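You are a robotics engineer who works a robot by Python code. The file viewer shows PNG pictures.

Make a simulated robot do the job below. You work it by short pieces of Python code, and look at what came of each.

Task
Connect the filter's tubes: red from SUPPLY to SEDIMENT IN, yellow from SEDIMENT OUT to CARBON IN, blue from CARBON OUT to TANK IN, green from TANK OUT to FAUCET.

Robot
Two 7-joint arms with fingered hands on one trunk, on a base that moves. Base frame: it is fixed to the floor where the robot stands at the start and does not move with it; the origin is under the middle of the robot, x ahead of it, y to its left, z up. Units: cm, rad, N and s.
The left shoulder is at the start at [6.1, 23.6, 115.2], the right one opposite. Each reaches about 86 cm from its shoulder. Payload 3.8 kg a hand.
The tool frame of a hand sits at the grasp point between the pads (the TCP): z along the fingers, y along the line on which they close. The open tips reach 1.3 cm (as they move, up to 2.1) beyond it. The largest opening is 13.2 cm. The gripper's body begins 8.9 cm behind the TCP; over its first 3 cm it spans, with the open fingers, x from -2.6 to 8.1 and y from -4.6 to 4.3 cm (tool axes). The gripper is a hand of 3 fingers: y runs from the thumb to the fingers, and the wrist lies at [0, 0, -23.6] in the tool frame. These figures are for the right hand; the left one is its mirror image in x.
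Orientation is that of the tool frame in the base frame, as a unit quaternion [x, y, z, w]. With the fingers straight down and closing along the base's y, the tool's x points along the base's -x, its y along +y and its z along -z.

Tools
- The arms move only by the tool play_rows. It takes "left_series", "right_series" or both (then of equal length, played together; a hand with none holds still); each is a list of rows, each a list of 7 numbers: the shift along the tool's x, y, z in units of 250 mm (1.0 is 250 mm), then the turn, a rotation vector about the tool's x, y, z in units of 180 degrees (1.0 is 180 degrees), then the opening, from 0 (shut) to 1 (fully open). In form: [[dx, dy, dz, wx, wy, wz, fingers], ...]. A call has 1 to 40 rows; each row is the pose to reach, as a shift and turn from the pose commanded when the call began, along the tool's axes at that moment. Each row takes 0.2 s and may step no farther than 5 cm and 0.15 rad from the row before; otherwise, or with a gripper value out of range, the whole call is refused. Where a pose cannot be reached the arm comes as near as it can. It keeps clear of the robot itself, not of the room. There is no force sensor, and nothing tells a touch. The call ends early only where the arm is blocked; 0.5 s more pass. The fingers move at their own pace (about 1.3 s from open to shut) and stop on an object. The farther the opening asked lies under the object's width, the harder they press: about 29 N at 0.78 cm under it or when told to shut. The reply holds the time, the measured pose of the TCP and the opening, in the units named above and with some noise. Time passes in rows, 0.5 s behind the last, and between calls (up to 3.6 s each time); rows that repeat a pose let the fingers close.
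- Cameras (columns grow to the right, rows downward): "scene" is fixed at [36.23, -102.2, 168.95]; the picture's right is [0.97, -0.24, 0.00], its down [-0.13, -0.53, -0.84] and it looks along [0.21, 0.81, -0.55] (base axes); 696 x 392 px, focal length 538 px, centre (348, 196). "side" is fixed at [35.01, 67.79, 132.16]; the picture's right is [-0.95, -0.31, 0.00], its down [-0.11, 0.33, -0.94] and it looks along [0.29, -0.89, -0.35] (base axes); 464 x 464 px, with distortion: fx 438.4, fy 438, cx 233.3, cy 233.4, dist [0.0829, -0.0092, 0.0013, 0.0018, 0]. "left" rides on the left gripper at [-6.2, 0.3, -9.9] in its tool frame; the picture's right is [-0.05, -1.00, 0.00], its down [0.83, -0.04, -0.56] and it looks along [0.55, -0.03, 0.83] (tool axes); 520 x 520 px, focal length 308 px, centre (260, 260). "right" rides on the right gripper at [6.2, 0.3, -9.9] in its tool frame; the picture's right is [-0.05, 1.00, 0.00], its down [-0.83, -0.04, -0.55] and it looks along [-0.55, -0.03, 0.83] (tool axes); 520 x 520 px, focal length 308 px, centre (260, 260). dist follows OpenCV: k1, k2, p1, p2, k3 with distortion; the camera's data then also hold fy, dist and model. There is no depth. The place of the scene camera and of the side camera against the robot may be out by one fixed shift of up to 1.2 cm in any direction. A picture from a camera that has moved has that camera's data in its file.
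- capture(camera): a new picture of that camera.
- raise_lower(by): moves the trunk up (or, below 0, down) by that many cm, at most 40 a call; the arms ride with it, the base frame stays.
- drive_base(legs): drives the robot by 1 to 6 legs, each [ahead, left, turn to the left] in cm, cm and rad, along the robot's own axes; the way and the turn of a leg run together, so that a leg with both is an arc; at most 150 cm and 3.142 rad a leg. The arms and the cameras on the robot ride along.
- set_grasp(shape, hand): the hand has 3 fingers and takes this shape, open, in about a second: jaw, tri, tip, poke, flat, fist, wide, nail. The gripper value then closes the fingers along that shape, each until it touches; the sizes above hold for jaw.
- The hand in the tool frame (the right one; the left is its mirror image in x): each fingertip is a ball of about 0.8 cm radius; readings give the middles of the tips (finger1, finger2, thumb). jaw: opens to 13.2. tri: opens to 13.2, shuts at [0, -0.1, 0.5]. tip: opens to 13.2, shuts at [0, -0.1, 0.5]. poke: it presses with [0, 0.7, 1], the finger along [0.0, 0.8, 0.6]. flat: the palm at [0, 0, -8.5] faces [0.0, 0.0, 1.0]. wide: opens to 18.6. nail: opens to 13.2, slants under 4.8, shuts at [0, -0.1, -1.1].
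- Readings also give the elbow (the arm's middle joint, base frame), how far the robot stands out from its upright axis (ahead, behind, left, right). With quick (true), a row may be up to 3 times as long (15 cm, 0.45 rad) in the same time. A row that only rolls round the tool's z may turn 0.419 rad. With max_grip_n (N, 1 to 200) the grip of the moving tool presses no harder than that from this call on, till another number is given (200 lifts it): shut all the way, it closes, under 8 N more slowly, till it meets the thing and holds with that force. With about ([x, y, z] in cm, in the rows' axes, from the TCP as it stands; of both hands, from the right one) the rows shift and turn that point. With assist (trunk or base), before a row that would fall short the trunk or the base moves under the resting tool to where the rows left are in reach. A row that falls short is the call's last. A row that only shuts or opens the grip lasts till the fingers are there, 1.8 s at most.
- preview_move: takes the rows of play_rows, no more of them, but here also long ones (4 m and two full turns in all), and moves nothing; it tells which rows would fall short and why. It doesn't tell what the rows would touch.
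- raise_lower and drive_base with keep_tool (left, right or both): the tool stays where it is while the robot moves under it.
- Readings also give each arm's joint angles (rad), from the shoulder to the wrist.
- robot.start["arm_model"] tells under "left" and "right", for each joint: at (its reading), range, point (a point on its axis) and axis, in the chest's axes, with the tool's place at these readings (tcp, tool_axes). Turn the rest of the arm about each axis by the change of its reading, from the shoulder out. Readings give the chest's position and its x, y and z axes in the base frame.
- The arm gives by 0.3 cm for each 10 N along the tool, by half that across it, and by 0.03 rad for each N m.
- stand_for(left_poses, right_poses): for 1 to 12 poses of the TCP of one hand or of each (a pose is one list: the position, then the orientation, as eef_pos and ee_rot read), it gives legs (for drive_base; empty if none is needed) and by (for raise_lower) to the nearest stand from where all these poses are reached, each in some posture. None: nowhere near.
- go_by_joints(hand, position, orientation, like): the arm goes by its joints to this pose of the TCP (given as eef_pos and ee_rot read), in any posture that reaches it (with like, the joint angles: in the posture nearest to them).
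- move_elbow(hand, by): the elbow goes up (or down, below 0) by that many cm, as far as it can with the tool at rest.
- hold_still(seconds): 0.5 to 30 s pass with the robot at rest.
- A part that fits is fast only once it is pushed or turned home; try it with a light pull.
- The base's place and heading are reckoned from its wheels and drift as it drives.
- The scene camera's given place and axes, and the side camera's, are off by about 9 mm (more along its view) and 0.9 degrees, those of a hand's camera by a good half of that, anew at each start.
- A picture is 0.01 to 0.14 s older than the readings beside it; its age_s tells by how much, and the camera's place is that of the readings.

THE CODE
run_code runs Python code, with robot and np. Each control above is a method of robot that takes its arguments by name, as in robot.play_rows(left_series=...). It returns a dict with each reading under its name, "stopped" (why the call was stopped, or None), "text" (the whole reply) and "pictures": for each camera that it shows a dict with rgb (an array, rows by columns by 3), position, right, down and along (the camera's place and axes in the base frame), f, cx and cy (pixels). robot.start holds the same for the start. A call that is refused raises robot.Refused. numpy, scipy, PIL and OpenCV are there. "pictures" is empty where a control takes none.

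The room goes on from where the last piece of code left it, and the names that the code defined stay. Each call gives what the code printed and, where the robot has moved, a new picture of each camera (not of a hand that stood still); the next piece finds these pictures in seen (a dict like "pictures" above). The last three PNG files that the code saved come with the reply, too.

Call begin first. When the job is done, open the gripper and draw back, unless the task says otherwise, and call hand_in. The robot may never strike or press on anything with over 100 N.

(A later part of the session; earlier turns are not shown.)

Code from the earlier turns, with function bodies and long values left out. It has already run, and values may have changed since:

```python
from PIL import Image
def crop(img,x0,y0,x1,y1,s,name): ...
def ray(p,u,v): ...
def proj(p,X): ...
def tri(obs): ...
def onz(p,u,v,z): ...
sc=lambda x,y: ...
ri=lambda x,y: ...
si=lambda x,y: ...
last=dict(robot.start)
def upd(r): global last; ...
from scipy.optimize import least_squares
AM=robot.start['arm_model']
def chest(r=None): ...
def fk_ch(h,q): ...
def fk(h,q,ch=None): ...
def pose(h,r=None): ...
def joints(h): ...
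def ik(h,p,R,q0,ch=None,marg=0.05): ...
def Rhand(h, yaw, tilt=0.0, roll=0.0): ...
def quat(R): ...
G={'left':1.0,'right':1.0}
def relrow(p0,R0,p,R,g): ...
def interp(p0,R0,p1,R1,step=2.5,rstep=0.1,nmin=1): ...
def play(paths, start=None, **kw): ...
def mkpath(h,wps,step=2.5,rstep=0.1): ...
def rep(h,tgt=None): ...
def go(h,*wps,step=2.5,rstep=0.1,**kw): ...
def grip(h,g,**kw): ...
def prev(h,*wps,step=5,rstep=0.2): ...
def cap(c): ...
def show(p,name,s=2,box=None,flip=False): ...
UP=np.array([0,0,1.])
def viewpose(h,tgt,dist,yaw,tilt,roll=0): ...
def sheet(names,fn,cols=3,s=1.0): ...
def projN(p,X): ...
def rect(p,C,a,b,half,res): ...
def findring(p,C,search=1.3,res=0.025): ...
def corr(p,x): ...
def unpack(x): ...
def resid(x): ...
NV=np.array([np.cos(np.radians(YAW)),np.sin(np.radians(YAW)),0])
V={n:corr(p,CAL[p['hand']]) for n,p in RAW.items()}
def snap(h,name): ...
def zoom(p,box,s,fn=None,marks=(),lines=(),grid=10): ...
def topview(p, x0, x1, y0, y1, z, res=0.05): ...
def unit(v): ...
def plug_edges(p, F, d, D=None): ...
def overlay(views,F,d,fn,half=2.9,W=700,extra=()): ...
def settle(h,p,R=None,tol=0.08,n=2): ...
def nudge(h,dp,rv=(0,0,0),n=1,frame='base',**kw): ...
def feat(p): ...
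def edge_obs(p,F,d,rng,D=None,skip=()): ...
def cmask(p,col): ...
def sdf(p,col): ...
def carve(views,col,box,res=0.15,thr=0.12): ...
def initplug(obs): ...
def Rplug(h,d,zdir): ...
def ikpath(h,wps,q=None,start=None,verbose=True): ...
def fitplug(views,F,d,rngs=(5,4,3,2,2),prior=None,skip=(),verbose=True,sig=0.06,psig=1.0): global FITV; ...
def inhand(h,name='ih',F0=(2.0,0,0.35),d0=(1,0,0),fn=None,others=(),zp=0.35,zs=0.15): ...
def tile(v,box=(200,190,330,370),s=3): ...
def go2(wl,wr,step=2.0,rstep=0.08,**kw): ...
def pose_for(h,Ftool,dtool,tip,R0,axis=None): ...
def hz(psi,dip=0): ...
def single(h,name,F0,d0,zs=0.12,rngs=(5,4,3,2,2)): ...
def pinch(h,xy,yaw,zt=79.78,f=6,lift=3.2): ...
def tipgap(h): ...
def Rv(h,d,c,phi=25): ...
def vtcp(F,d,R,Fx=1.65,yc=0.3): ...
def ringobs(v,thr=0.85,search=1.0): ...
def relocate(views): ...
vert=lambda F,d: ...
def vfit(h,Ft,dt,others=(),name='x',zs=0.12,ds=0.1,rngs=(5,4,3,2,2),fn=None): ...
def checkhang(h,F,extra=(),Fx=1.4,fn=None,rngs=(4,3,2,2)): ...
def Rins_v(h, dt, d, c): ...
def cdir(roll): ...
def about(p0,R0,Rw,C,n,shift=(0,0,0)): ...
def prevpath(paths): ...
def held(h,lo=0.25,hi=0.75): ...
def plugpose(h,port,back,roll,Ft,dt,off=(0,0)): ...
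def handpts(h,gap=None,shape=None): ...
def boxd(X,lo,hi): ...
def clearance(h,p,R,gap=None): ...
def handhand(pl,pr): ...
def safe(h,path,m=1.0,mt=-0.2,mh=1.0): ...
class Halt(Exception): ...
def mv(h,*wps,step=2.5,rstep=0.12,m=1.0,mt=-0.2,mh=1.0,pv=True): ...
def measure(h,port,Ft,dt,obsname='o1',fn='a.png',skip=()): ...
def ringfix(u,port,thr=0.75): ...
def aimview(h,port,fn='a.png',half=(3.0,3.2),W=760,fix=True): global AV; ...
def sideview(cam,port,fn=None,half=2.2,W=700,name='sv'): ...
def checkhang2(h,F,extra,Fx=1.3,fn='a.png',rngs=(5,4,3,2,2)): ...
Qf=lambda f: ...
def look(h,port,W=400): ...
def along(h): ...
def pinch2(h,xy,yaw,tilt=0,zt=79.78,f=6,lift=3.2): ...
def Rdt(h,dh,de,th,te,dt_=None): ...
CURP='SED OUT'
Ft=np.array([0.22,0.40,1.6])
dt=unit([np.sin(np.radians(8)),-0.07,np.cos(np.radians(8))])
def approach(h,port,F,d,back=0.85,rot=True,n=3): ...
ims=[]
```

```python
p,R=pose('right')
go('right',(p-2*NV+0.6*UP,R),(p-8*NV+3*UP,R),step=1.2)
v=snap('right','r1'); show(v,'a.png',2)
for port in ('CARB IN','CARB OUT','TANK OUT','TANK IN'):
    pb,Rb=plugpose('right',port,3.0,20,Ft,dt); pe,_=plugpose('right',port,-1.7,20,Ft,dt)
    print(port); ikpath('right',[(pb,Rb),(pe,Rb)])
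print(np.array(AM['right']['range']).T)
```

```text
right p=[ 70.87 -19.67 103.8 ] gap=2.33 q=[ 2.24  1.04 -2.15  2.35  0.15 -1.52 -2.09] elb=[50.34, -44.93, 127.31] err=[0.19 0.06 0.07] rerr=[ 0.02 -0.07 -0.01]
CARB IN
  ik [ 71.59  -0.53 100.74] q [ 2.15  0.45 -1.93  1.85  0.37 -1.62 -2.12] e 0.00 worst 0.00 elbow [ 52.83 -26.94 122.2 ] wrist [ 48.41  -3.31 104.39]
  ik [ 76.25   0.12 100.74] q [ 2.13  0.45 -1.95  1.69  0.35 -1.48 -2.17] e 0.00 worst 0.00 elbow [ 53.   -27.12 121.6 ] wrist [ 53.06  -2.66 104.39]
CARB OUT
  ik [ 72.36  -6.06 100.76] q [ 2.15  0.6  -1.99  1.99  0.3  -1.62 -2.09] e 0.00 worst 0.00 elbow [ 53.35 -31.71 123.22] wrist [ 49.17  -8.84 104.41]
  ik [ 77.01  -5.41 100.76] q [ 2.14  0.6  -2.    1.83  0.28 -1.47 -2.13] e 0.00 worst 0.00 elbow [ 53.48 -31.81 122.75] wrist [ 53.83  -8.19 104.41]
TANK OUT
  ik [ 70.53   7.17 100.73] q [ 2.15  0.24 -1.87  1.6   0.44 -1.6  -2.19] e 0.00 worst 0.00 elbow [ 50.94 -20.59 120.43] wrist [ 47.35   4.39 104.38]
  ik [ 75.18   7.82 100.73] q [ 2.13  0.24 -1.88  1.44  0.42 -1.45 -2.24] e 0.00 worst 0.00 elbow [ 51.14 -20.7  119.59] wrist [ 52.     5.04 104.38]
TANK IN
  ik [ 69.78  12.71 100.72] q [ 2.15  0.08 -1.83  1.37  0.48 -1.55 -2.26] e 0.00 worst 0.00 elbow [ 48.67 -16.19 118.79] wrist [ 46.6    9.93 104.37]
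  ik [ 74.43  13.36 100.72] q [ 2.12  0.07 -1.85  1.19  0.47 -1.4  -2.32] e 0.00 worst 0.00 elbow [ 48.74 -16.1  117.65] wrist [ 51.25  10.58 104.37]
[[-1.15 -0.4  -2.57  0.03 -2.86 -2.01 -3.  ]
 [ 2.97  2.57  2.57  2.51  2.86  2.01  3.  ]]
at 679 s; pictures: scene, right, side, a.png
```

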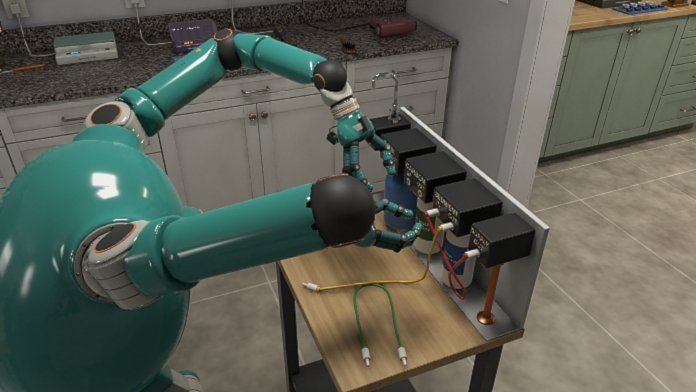

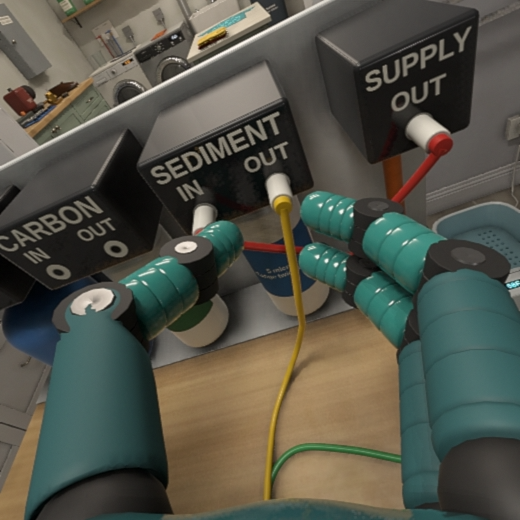

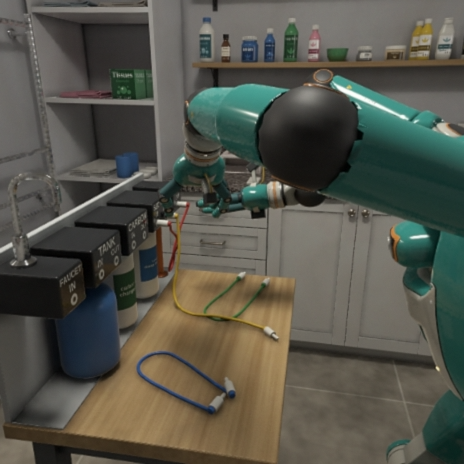

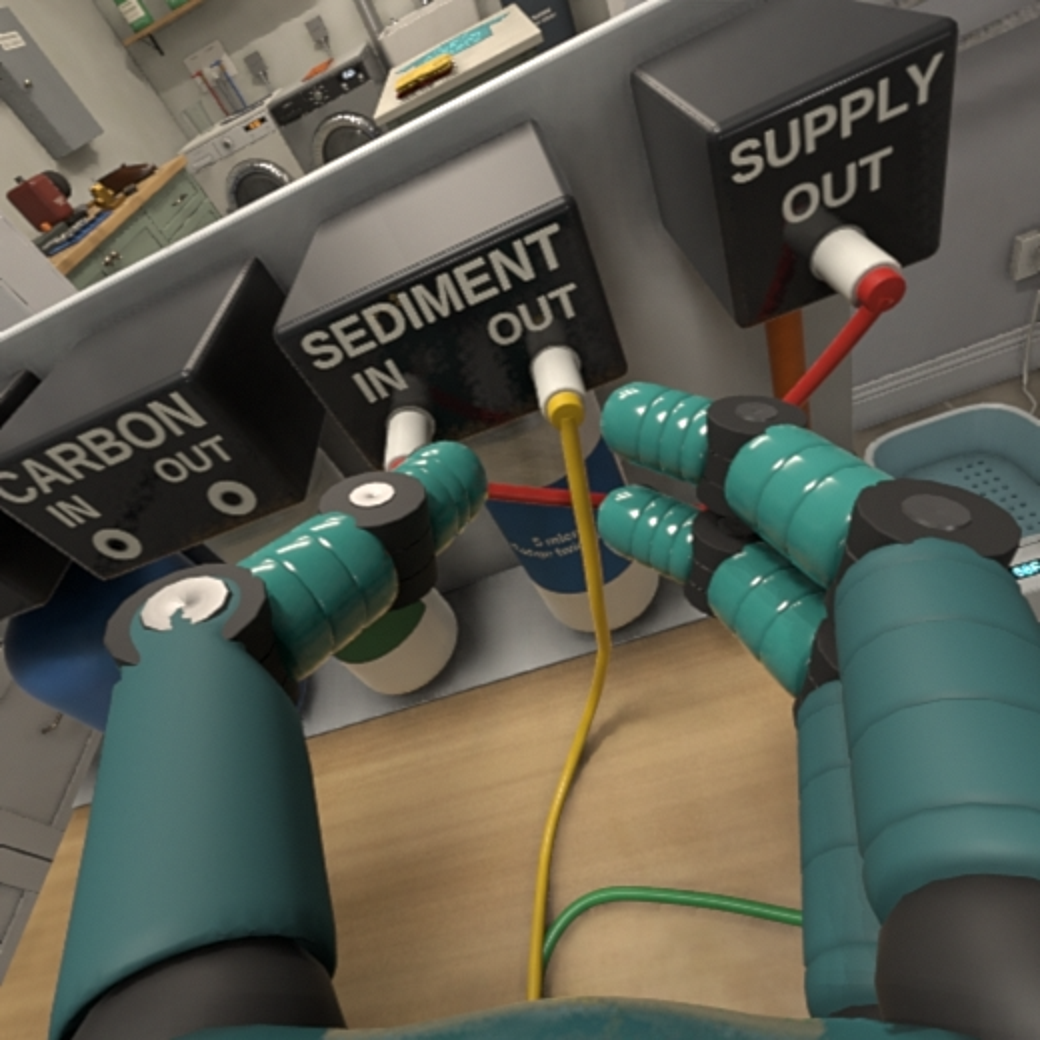

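```python
G['right']=5/13.2
pR,RR=viewpose('right',[65,-10,82],30,85,10); print(pR)
ikpath('right',[([66,-24,102],Rdt('right',350,25,85,30)),(pR,RR)])
mv('right',([66,-24,102],Rdt('right',350,25,85,30)),(pR,RR))
po,Ro=viewpose('left',[64,-10,80],26,0,-12); print(po)
mv('left',(po,Ro),mt=-2)
t2=snap('left','t2'); t1=snap('right','t1')
Image.fromarray(np.hstack([topview(t2,48,78,-24,2,80.3,0.04),topview(t1,48,78,-24,2,80.3,0.04)])).save('b.png')
```

```text
[ 63.28 -22.8   94.99]
  ik [ 66. -24. 102.] q [ 2.18  1.21 -1.82  2.45  0.71 -1.54 -1.55] e 0.00 worst 0.00 elbow [ 48.06 -49.82 126.76] wrist [ 46.09 -22.56 114.64]
  ik [ 63.28 -22.8   94.99] q [ 1.99  1.27 -1.6   1.87  1.87 -1.21 -1.94] e 0.00 worst 0.00 elbow [ 47.83 -52.19 123.42] wrist [ 62.92 -26.89 118.26]
right [ 63.33 -22.7   95.02] err 0.12 q [ 2.    1.26 -1.61  1.87  1.87 -1.2  -1.94] gap 5.0
[ 58.38 -10.48  93.16]
left [ 58.29 -10.5   93.14] err 0.10 q [ 2.2   0.46 -1.75  1.31  2.19 -1.37 -0.57] gap 7.31
at 686 s; pictures: scene, right, left, side, b.png
```

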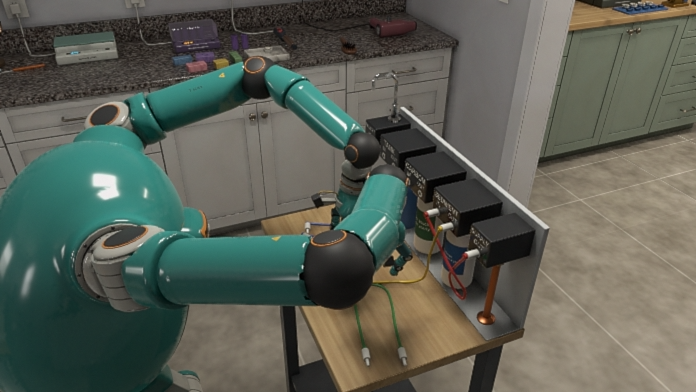

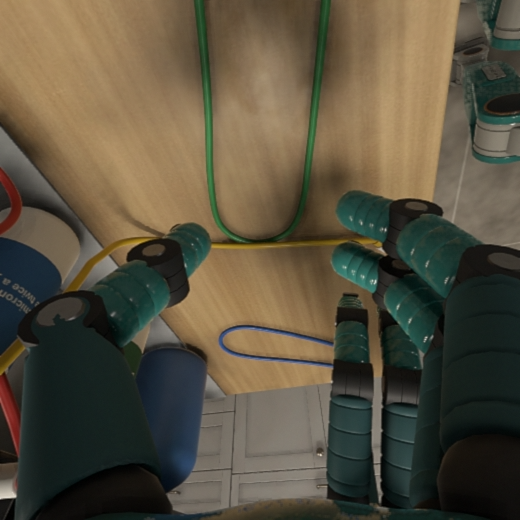

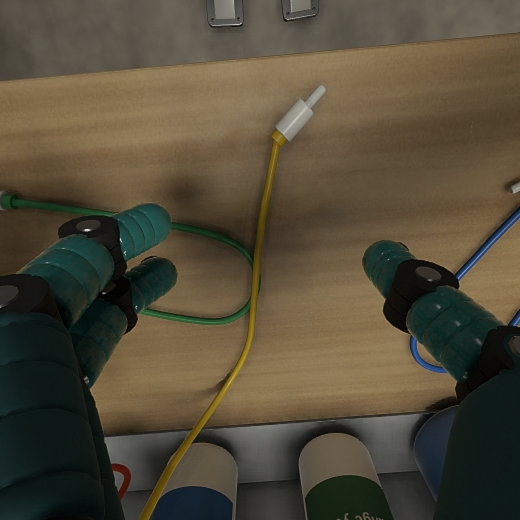

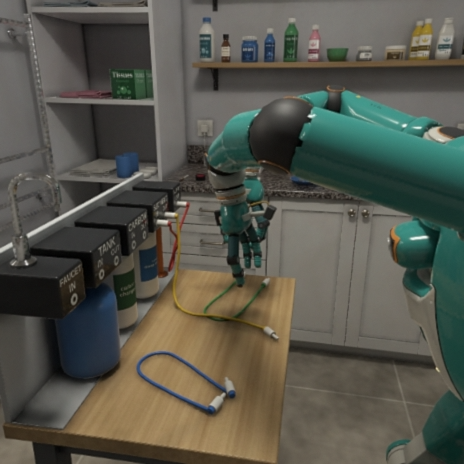

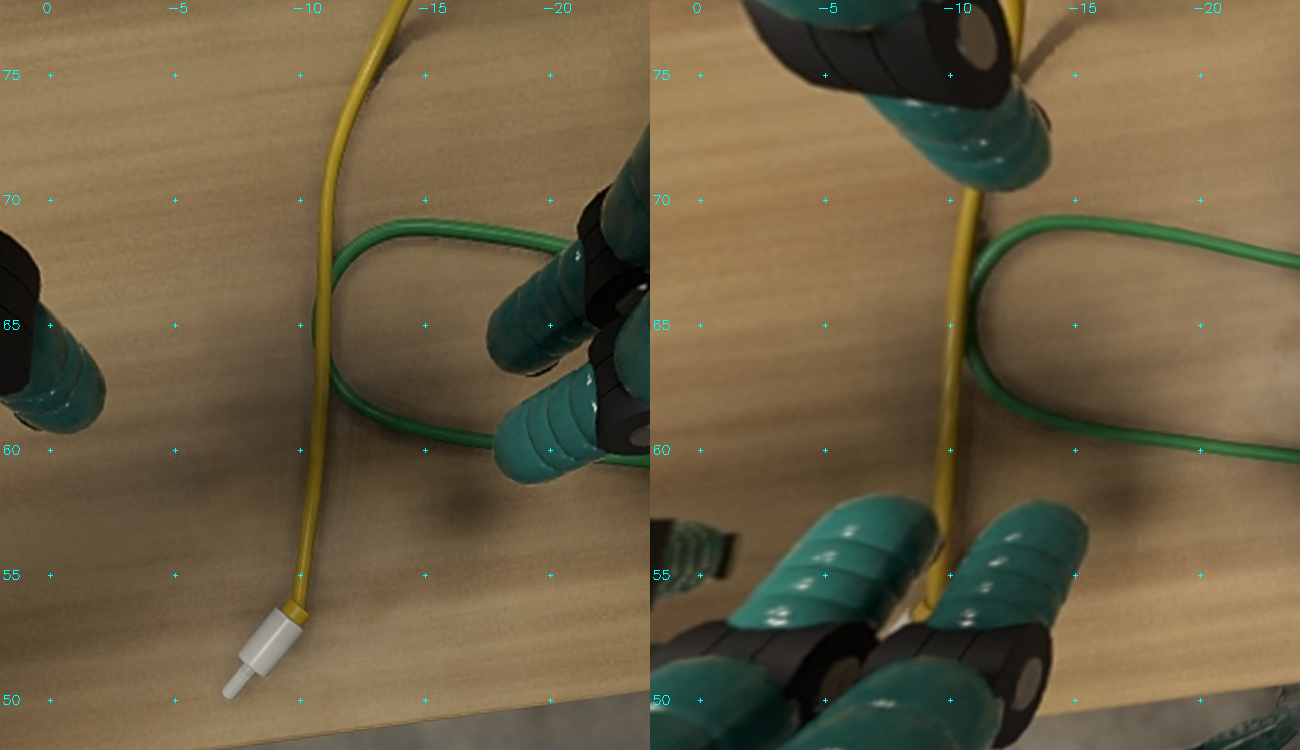

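```python
upd(robot.set_grasp(shape='jaw',hand='left')); G['left']=1.0
G['left']=5/13.2
pL,RL=viewpose('left',[62,-8,84],30,-65,15); print(pL)
mv('left',([58,-2,97],Rhand('left',-30,5)),(pL+[0,4,0],RL))
upd(robot.set_grasp(shape='nail',hand='right')); G['right']=1.0
grip('right',1.9/13.2,max_grip_n=6)
Rp=Rhand('right',-6,0)
ikpath('right',[([67,-14,90],Rhand('right',40,0)),([70.8,-11.2,85],Rp),([70.8,-11.2,80],Rp),([65,-8,97],Rhand('right',-35,0))])
mv('right',([67,-14,90],Rhand('right',40,0)),([70.8,-11.2,85],Rp),mt=-2)
v=snap('right','p1'); w=snap('left','p2')
Image.fromarray(np.hstack([topview(v,64,78,-18,-4,80.6,0.02),topview(w,64,78,-18,-4,80.6,0.02)])).save('b.png')
```

```text
[55.55  4.42 95.81]
left [55.68  8.36 95.85] err 0.15 q [ 2.08  1.29 -1.68  2.03  1.87 -1.05 -1.75] gap 5.1
right gap 1.94 [[1.25, 1.62, -1.05], [-1.2, 1.55, -1.16], [-0.02, -1.89, -1.31]]
  ik [ 67. -14.  90.] q [ 2.05  0.83 -1.75  1.51  1.87 -1.24 -1.1 ] e 0.00 worst 0.00 elbow [ 53.26 -39.06 122.46] wrist [ 67.   -14.   113.63]
  ik [ 70.8 -11.2  85. ] q [ 1.99  0.64 -1.82  1.22  1.92 -1.18 -0.43] e 0.00 worst 0.00 elbow [ 54.22 -33.81 119.05] wrist [ 70.8  -11.2  108.63]
  ik [ 70.8 -11.2  80. ] q [ 1.91  0.59 -1.85  1.16  1.89 -1.11 -0.44] e 0.00 worst 0.00 elbow [ 54.44 -32.96 116.01] wrist [ 70.8  -11.2  103.63]
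  ik [65. -8. 97.] q [ 2.25  0.71 -1.81  1.43  2.06 -1.28  0.24] e 0.00 worst 0.00 elbow [ 51.96 -33.96 127.74] wrist [ 65.    -7.99 120.63]
right [ 70.78 -11.22  84.91] err 0.09 q [ 1.96  0.64 -1.78  1.2   1.89 -1.21 -0.42] gap 1.88
at 697 s; pictures: scene, right, left, side, b.png
```

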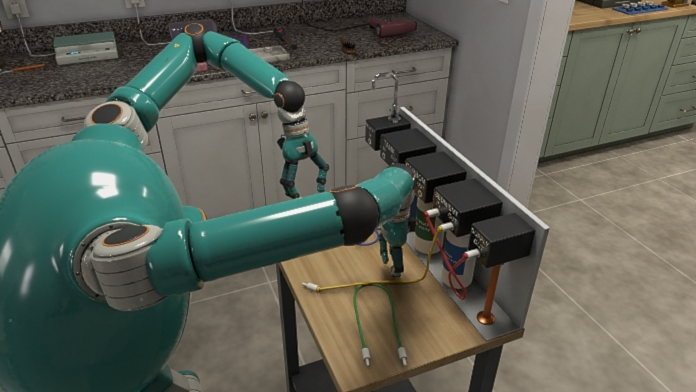

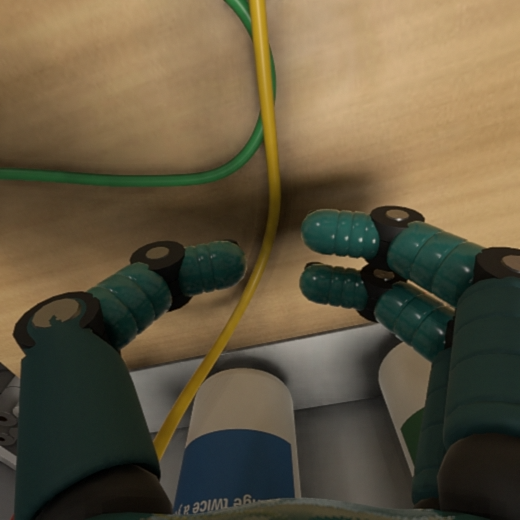

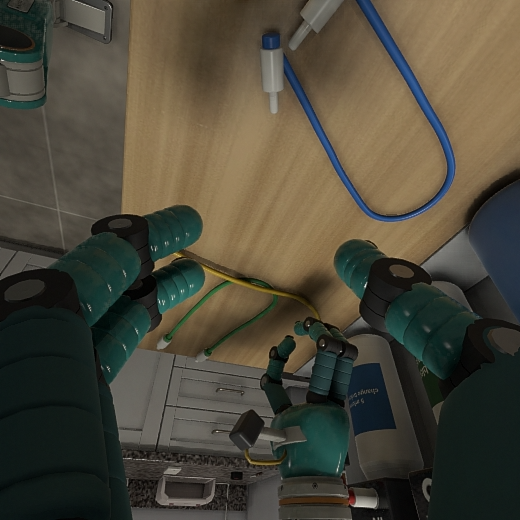

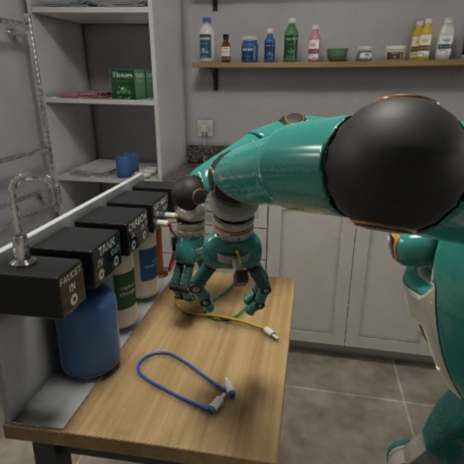

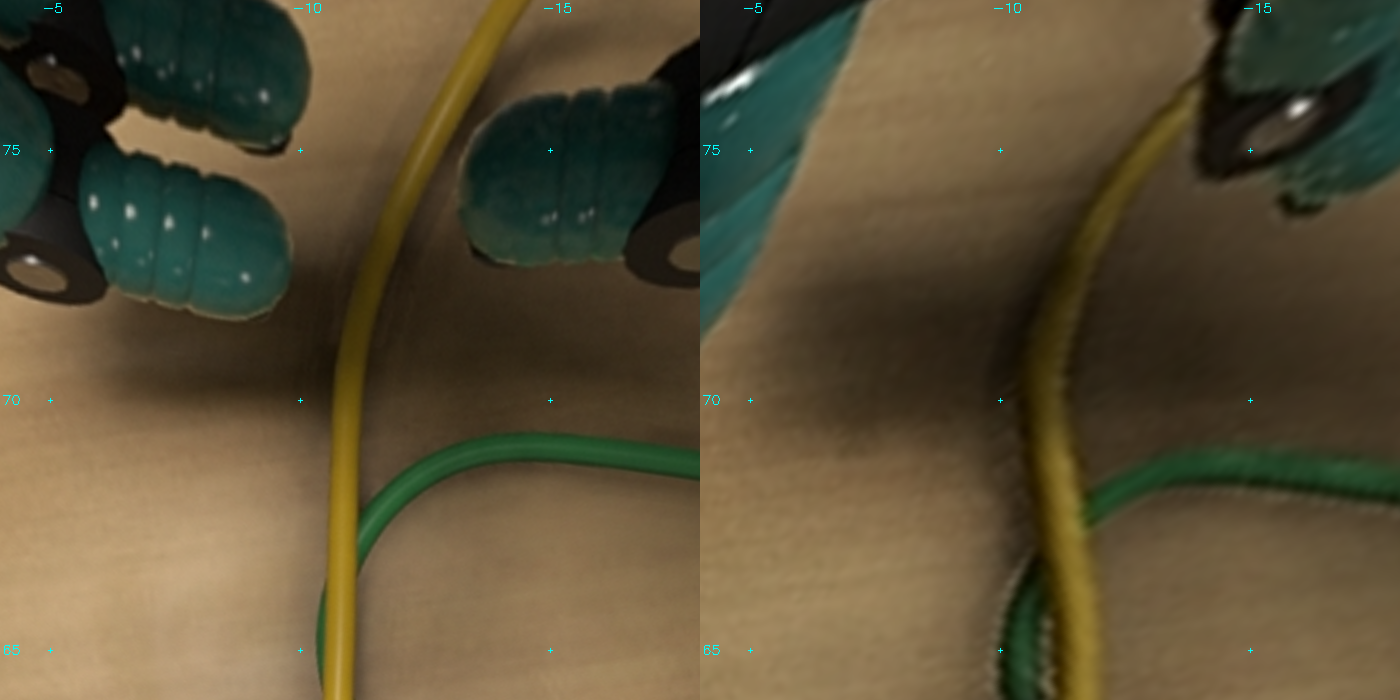

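```python
pinch2('right',(70.5,-10.9),-6,0,zt=79.85)
assert tipgap('right')>1.45
mv('right',([69,-10,88],Rhand('right',-12)),([66,-8,97],Rhand('right',-32)),step=1.0,rstep=0.06,mt=-2)
w=snap('left','h1'); show(w,'a.png',2); print(tipgap('right'))
```

```text
right p=[ 70.52 -10.89  81.95] gap=1.88 q=[ 1.93  0.61 -1.81  1.2   1.88 -1.15 -0.41] elb=[54.24, -33.32, 117.02] err=[ 0.02  0.01 -0.1 ] rerr=[ 0.11 -0.12  0.16]
right p=[ 70.46 -10.96  79.84] gap=1.88 q=[ 1.89  0.59 -1.81  1.16  1.86 -1.13 -0.43] elb=[54.38, -33.13, 115.34] err=[-0.04 -0.06 -0.01] rerr=[0.13 0.34 0.04]
right gap 0.0 [[1.17, 0.54, -0.87], [-1.17, 0.38, -0.94], [-0.01, -1.13, -1.09]]
right moved [-0.06  0.12  3.31] now [ 70.38 -10.89  83.19] gap 0.0
[[1.17, 0.54, -0.87], [-1.07, 0.55, -0.92], [-0.04, -1.01, -1.08]] tipgap 1.5550000000000002
right [65.94 -8.01 96.95] err 0.08 q [ 2.21  0.69 -1.77  1.38  2.04 -1.31  0.16] gap 0.0
1.5550000000000002
at 707 s; pictures: scene, right, side, a.png
```

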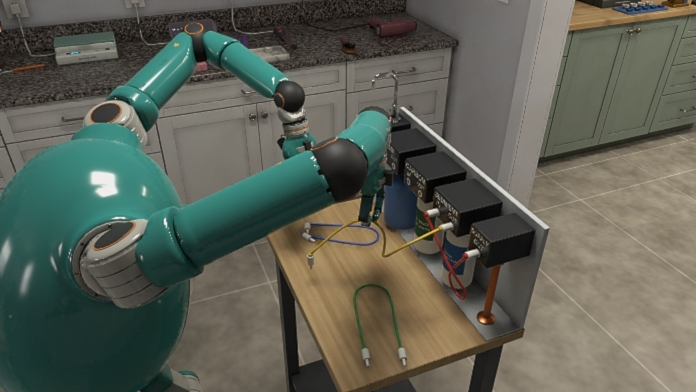

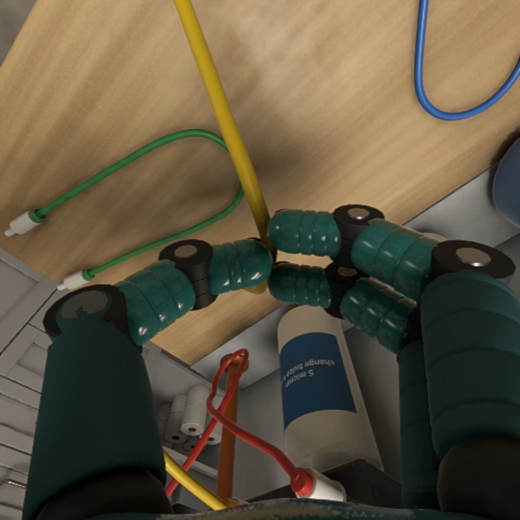

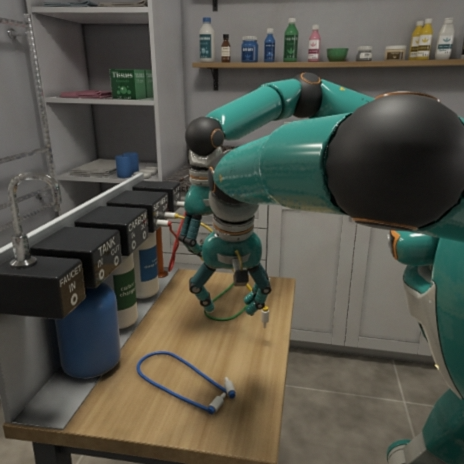

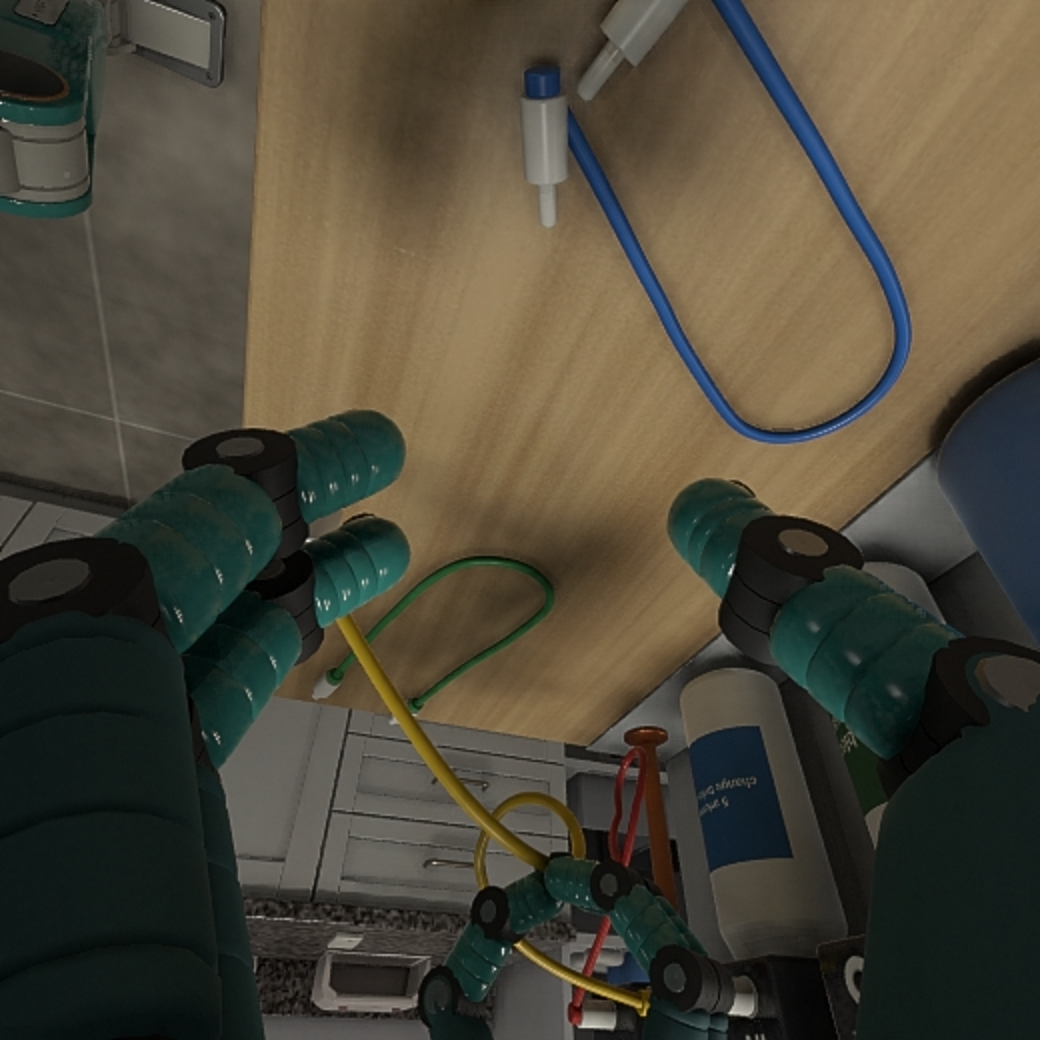

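```python
pa,Ra=viewpose('left',[56,10,88],22,-90,35); print(pa); ikpath('left',[(pa,Ra)])
mv('left',(pa+[0,2,3],Ra))
ikpath('right',[([65,0,96],Rhand('right',-50))])
mv('right',([65,0,96],Rhand('right',-50)),step=1.0,rstep=0.06,mt=-2)
w=snap('left','h1'); show(w,'a.png',2); print(tipgap('right'))
```

```text
[55.64 19.73 91.42]
  ik [55.64 19.73 91.42] q [ 1.51  1.47 -1.33  1.67  2.28 -1.15 -2.95] e 0.01 worst 0.01 elbow [ 27.78  41.79 117.57] wrist [ 55.64  33.28 110.79]
left [55.47 21.68 94.63] err 0.28 q [ 1.68  1.53 -1.49  1.65  2.38 -1.2  -3.01] gap 5.1
  ik [65.  0. 96.] q [ 2.22  0.44 -1.79  1.14  2.09 -1.32  0.48] e 0.00 worst 0.00 elbow [ 51.46 -26.01 125.5 ] wrist [ 65.     0.01 119.63]
right [65.06 -0.01 95.94] err 0.09 q [ 2.24  0.45 -1.79  1.14  2.1  -1.33  0.48] gap 0.0
1.5550000000000002
at 712 s; pictures: scene, right, left, side, a.png
```

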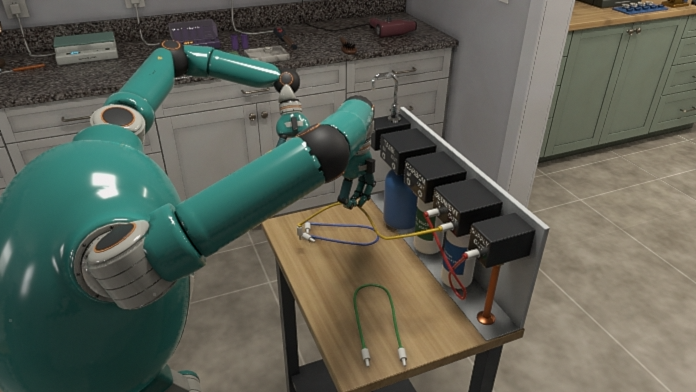

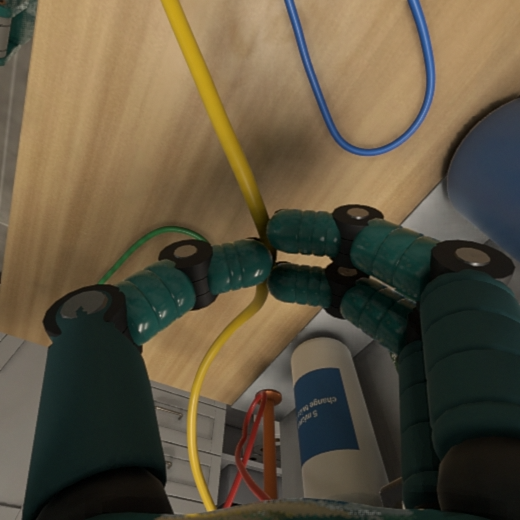

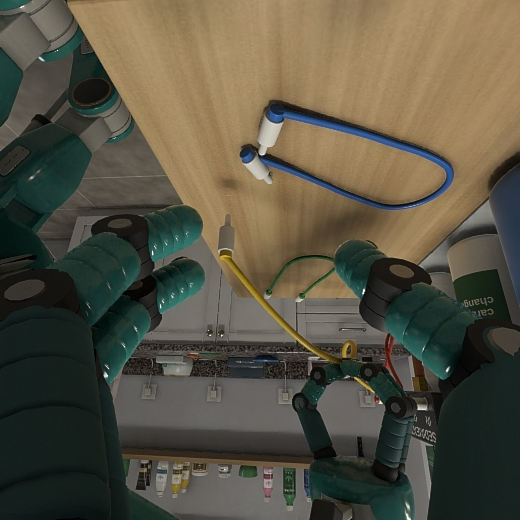

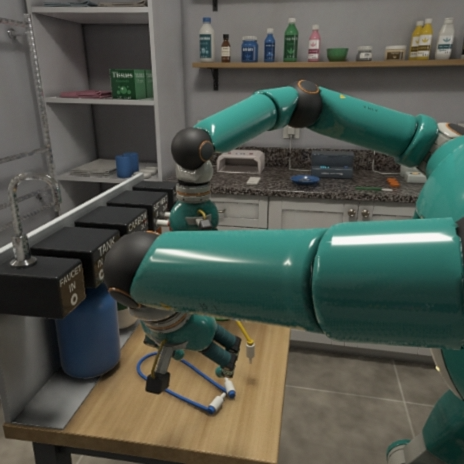

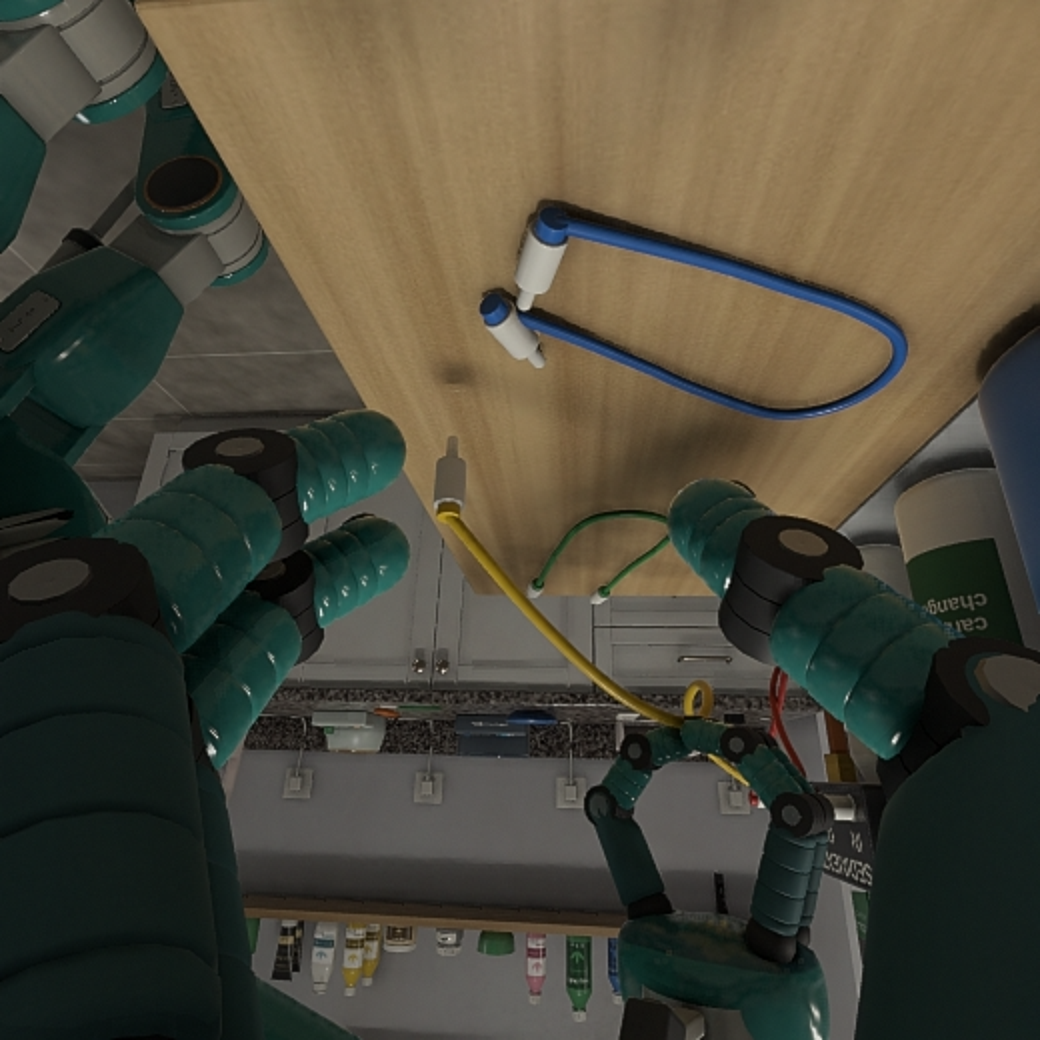

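```python
mv('right',([68.5,1,97.5],Rhand('right',-52)),step=1.0,rstep=0.06,mt=-2)
upd(robot.hold_still(seconds=1.0))
w=snap('left','h1'); s=robot.capture(camera='scene')['pictures']['scene']
zoom(w,(200,170,340,310),5,'a.png'); zoom(s,(270,180,370,280),6,'b.png'); print(tipgap('right'))
```

```text
right [68.45  1.11 97.54] err 0.13 q [ 2.21  0.36 -1.76  0.89  2.11 -1.42  0.38] gap 0.0
1.5550000000000002
at 715 s; pictures: scene, right, side, a.png, b.png
```

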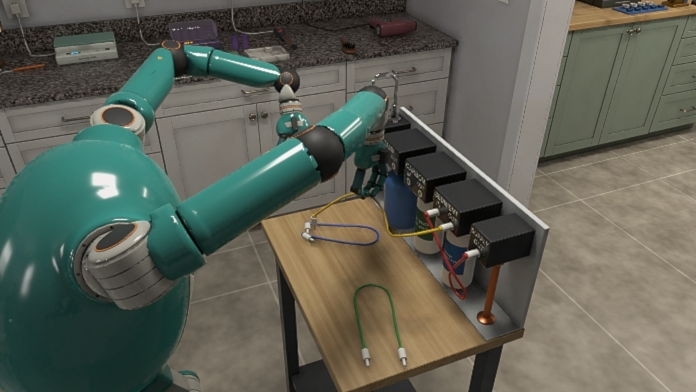

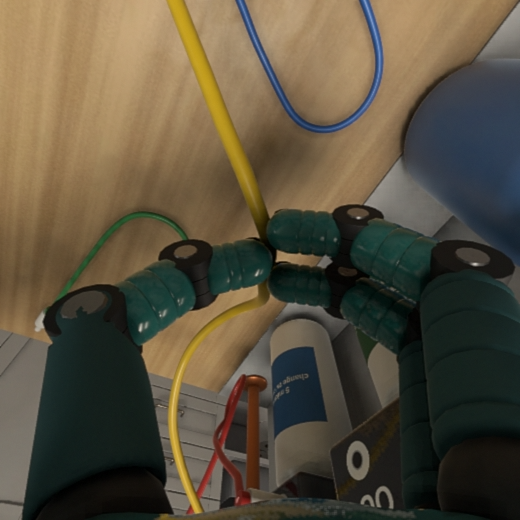

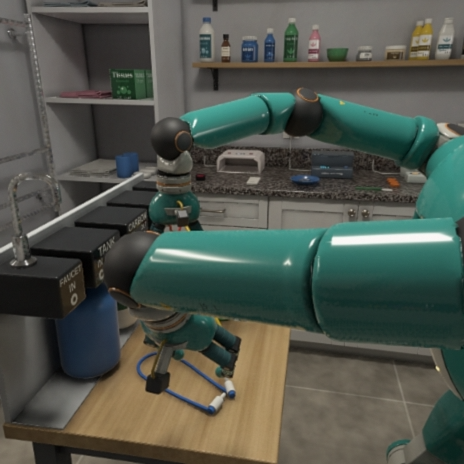

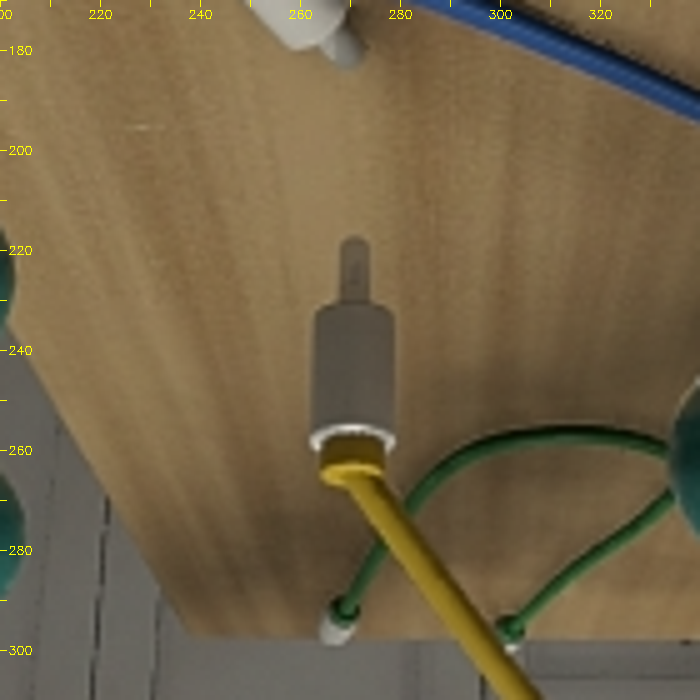

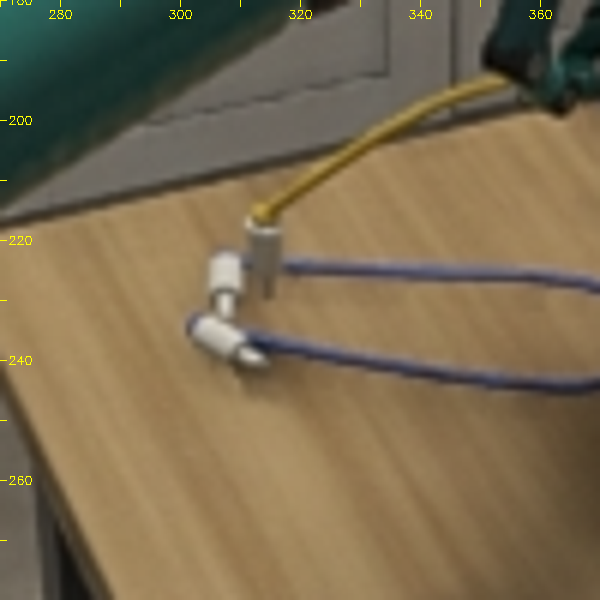

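```python
def hangfrom(obs):
    # obs: (view, boot_uv, tip_uv); plug vertical
    x0=ray(obs[0][0],*obs[0][1]); x0=x0[0]+22*x0[1]
    def f(B):
        r=[]
        for v,b,t in obs:
            r+=list(projN(v,B)-b)
            if t is not None: r+=list(projN(v,B-[0,0,4.6])-t)
        return np.array(r)
    s=least_squares(f,x0); print('boot',s.x,'res',np.round(s.fun,1)); return s.x-[0,0,3.0]
F=hangfrom([(w,(270.4,264.3),(270.8,218.3))])
pa,Ra=viewpose('left',F+[0,0,1],19,-75,30); pb_,Rb_=viewpose('left',F+[0,0,1],19,-25,25)
ikpath('left',[(pa,Ra),(pb_,Rb_)]); print(handhand((pb_,Rb_),pose('right')))
mv('left',(pa,Ra)); snap('left','h2')
mv('left',(pb_,Rb_)); snap('left','h3')
Image.fromarray(np.hstack([zoom(V[k],(200,190,320,310),6) for k in ('h2','h3')])).save('a.png')
```

```text
boot [56.42  7.1  88.89] res [-0.2 -0.   0.3  0. ]
  ik [54.43 13.51 89.82] q [ 1.73  1.5  -1.59  2.    2.03 -0.82 -2.37] e 0.00 worst 0.00 elbow [ 28.35  41.32 120.1 ] wrist [ 51.37  24.93 110.29]
  ik [50.48  9.57 90.39] q [ 1.8   1.43 -1.57  2.46  1.15 -1.01 -0.56] e 0.01 worst 0.01 elbow [ 30.45  40.17 120.7 ] wrist [ 41.44  13.81 111.82]
14.990933253437342
left [54.7  13.65 89.76] err 0.31 q [ 1.71  1.48 -1.58  1.98  2.03 -0.82 -2.38] gap 5.1
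left [50.22  9.55 90.3 ] err 0.28 q [ 1.9   1.44 -1.69  2.48  1.13 -0.95 -0.53] gap 5.1
at 718 s; pictures: scene, left, side, a.png
```

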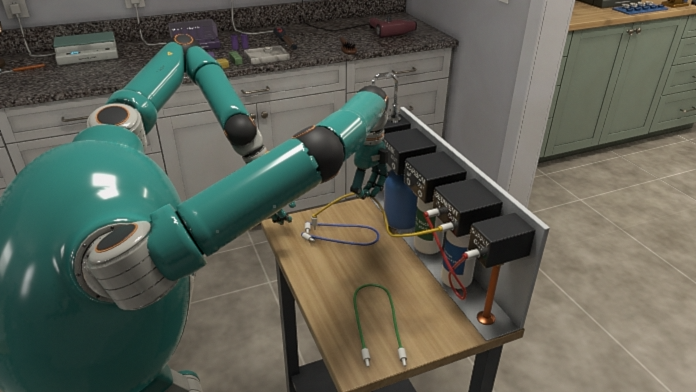

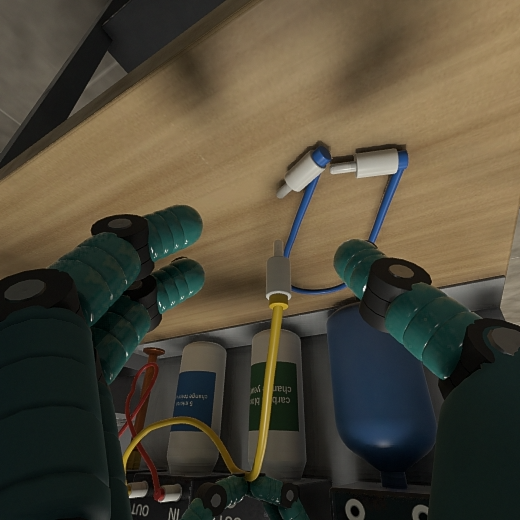

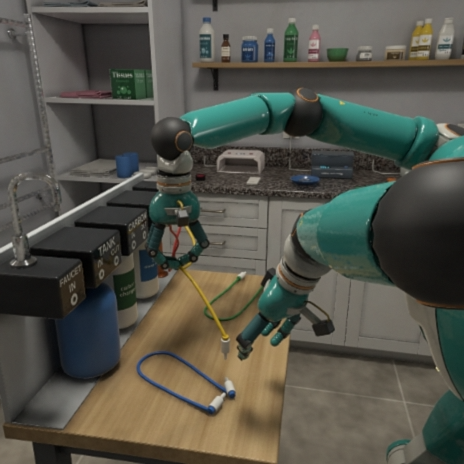

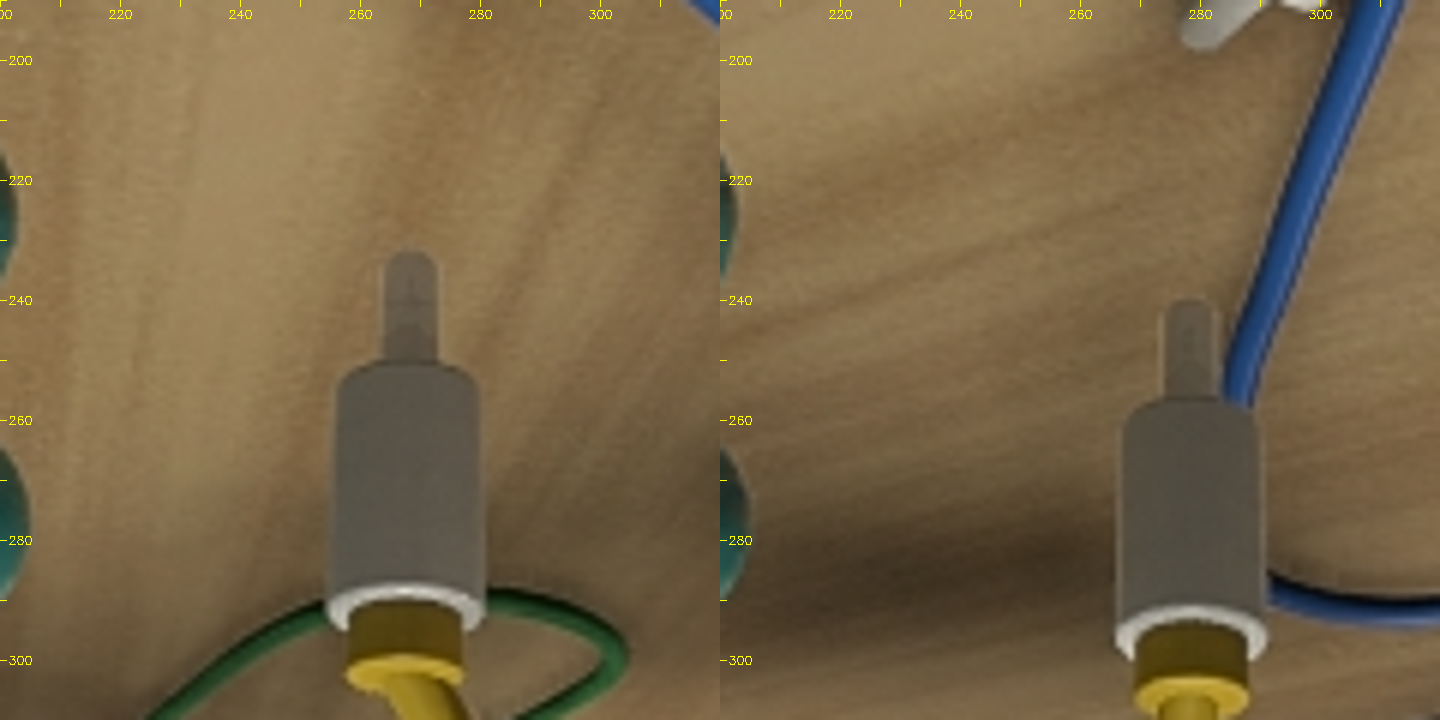

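```python
d=np.array([0,0,-1.])
F=hangfrom([(V['h2'],(267.4,302.6),(268.3,233.3)),(V['h3'],(278.5,306),(278,241.3))])
F,d2=fitplug([V['h2'],V['h3']],F,d,rngs=(3,2,2),sig=0.05,prior=vert,psig=0.15)
overlay(FITV,F,d2,'b.png',half=4,W=500)
HV=[V['h2'],V['h3']]
Rg=Rv('left',d,hz(142),23); pg=vtcp(F,d,Rg,1.35,0.25)
print(handhand((pg,Rg),pose('right'))); ikpath('left',[(pg,Rg)])
G['left']=3.3/13.2
mv('left',(pg-4*Rg[:,2]-1.0*Rg[:,0],Rg))
mv('left',(pg,Rg),step=0.8)
F2,gp=checkhang2('left',F,HV,Fx=1.35,rngs=(4,3,2,2))
```

```text
boot [56.53  7.57 89.15] res [-0.1 -0.1  0.1 -0.1 -0.   0.3 -0.  -0.2]
fit F [56.56  7.57 86.14] yaw -24.8 pitch -89.5 n [27, 17] med px 0.10 off [ 0.   -0.01 -0.01  0.01]
8.778168987252213
  ik [56.58  7.88 87.9 ] q [ 1.89  1.27 -1.71  2.17  1.34 -0.84 -0.97] e 0.00 worst 0.00 elbow [ 34.91  37.33 120.77] wrist [ 49.29  13.57 109.66]
left [54.67  9.43 91.28] err 0.10 q [ 1.95  1.38 -1.69  2.25  1.43 -0.88 -1.04] gap 3.52
left [56.76  7.69 87.78] err 0.29 q [ 1.88  1.26 -1.72  2.16  1.33 -0.83 -0.97] gap 3.15
fit F [56.61  7.67 86.05] yaw 12.7 pitch -88.9 n [22, 25, 18] med px 0.13 off [-0.    0.    0.05 -0.1   0.06 -0.06]
grip point in tool [-0.24  0.11  0.3 ]
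at 721 s; pictures: scene, left, side, b.png, a.png
```

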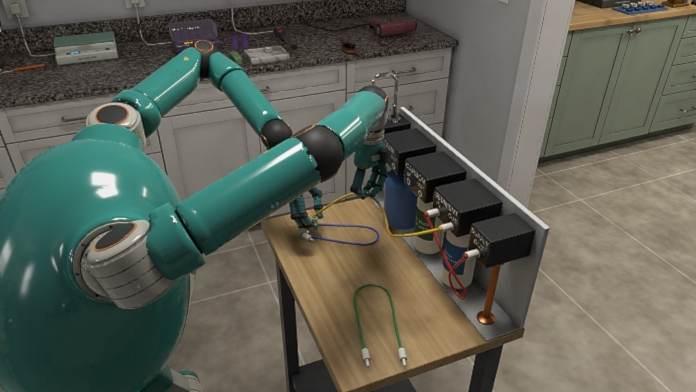

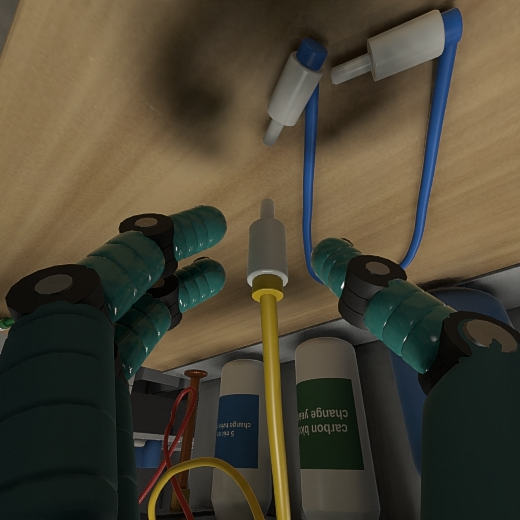

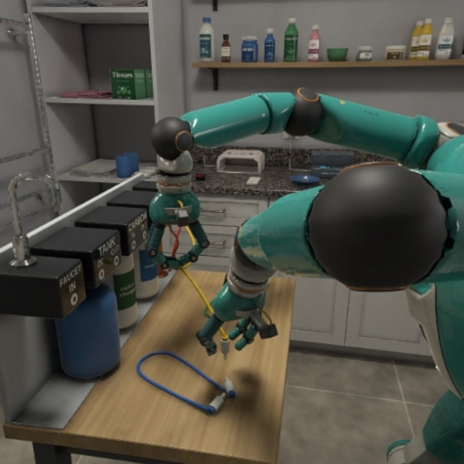

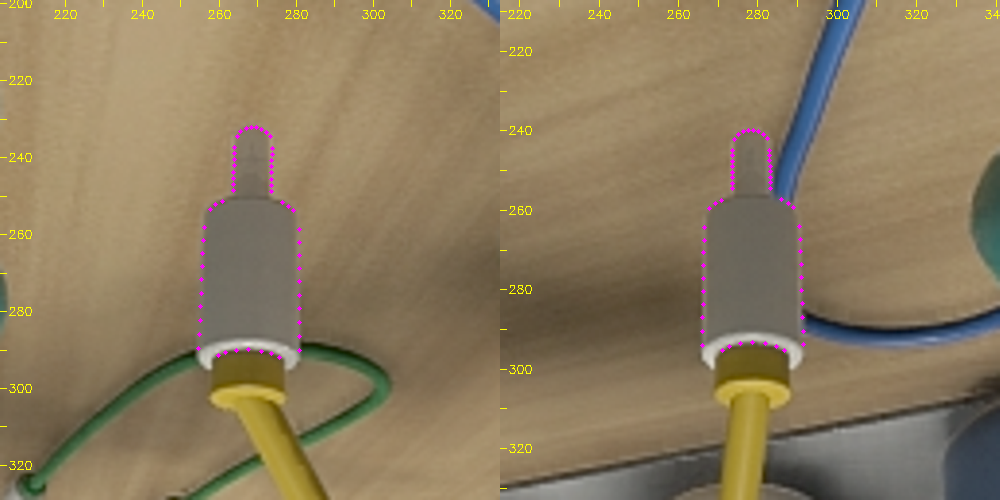

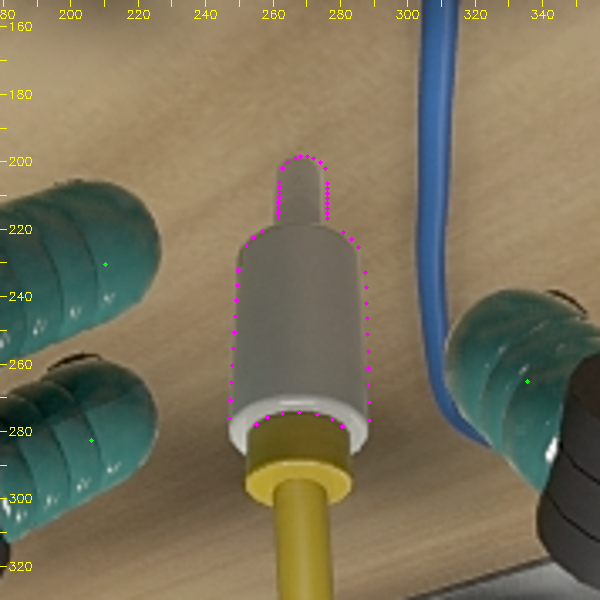

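```python
nudge('left',[-0.06,-0.12,-0.14],frame='tool')
grip('left',0,max_grip_n=6)
grip('left',0,max_grip_n=10)
F,dd,Ft,dt=vfit('left',[-0.4,0.35,1.72],unit([-0.27,-0.04,0.96]),fn='a.png',rngs=(4,3,2,2))
```

```text
left moved [-0.12  0.45  0.18] now [56.64  8.14 87.96] gap 3.15
left gap 0.44 [[-1.21, 1.17, 0.58], [1.16, 1.24, 0.6], [0.0, -1.1, 0.42]]
left gap 0.39 [[-1.11, 1.02, 0.49], [1.23, 1.18, 0.52], [0.05, -1.06, 0.43]]
left F [-0.48  0.62  1.78] gp [-0.06  0.6   0.34] phi 16.4 side 0.6 tip px [260.9  204.84] gap 0.39 [[-1.11, 1.02, 0.49], [1.23, 1.18, 0.52], [0.05, -1.06, 0.43]]
at 724 s; pictures: scene, left, side, a.png
```

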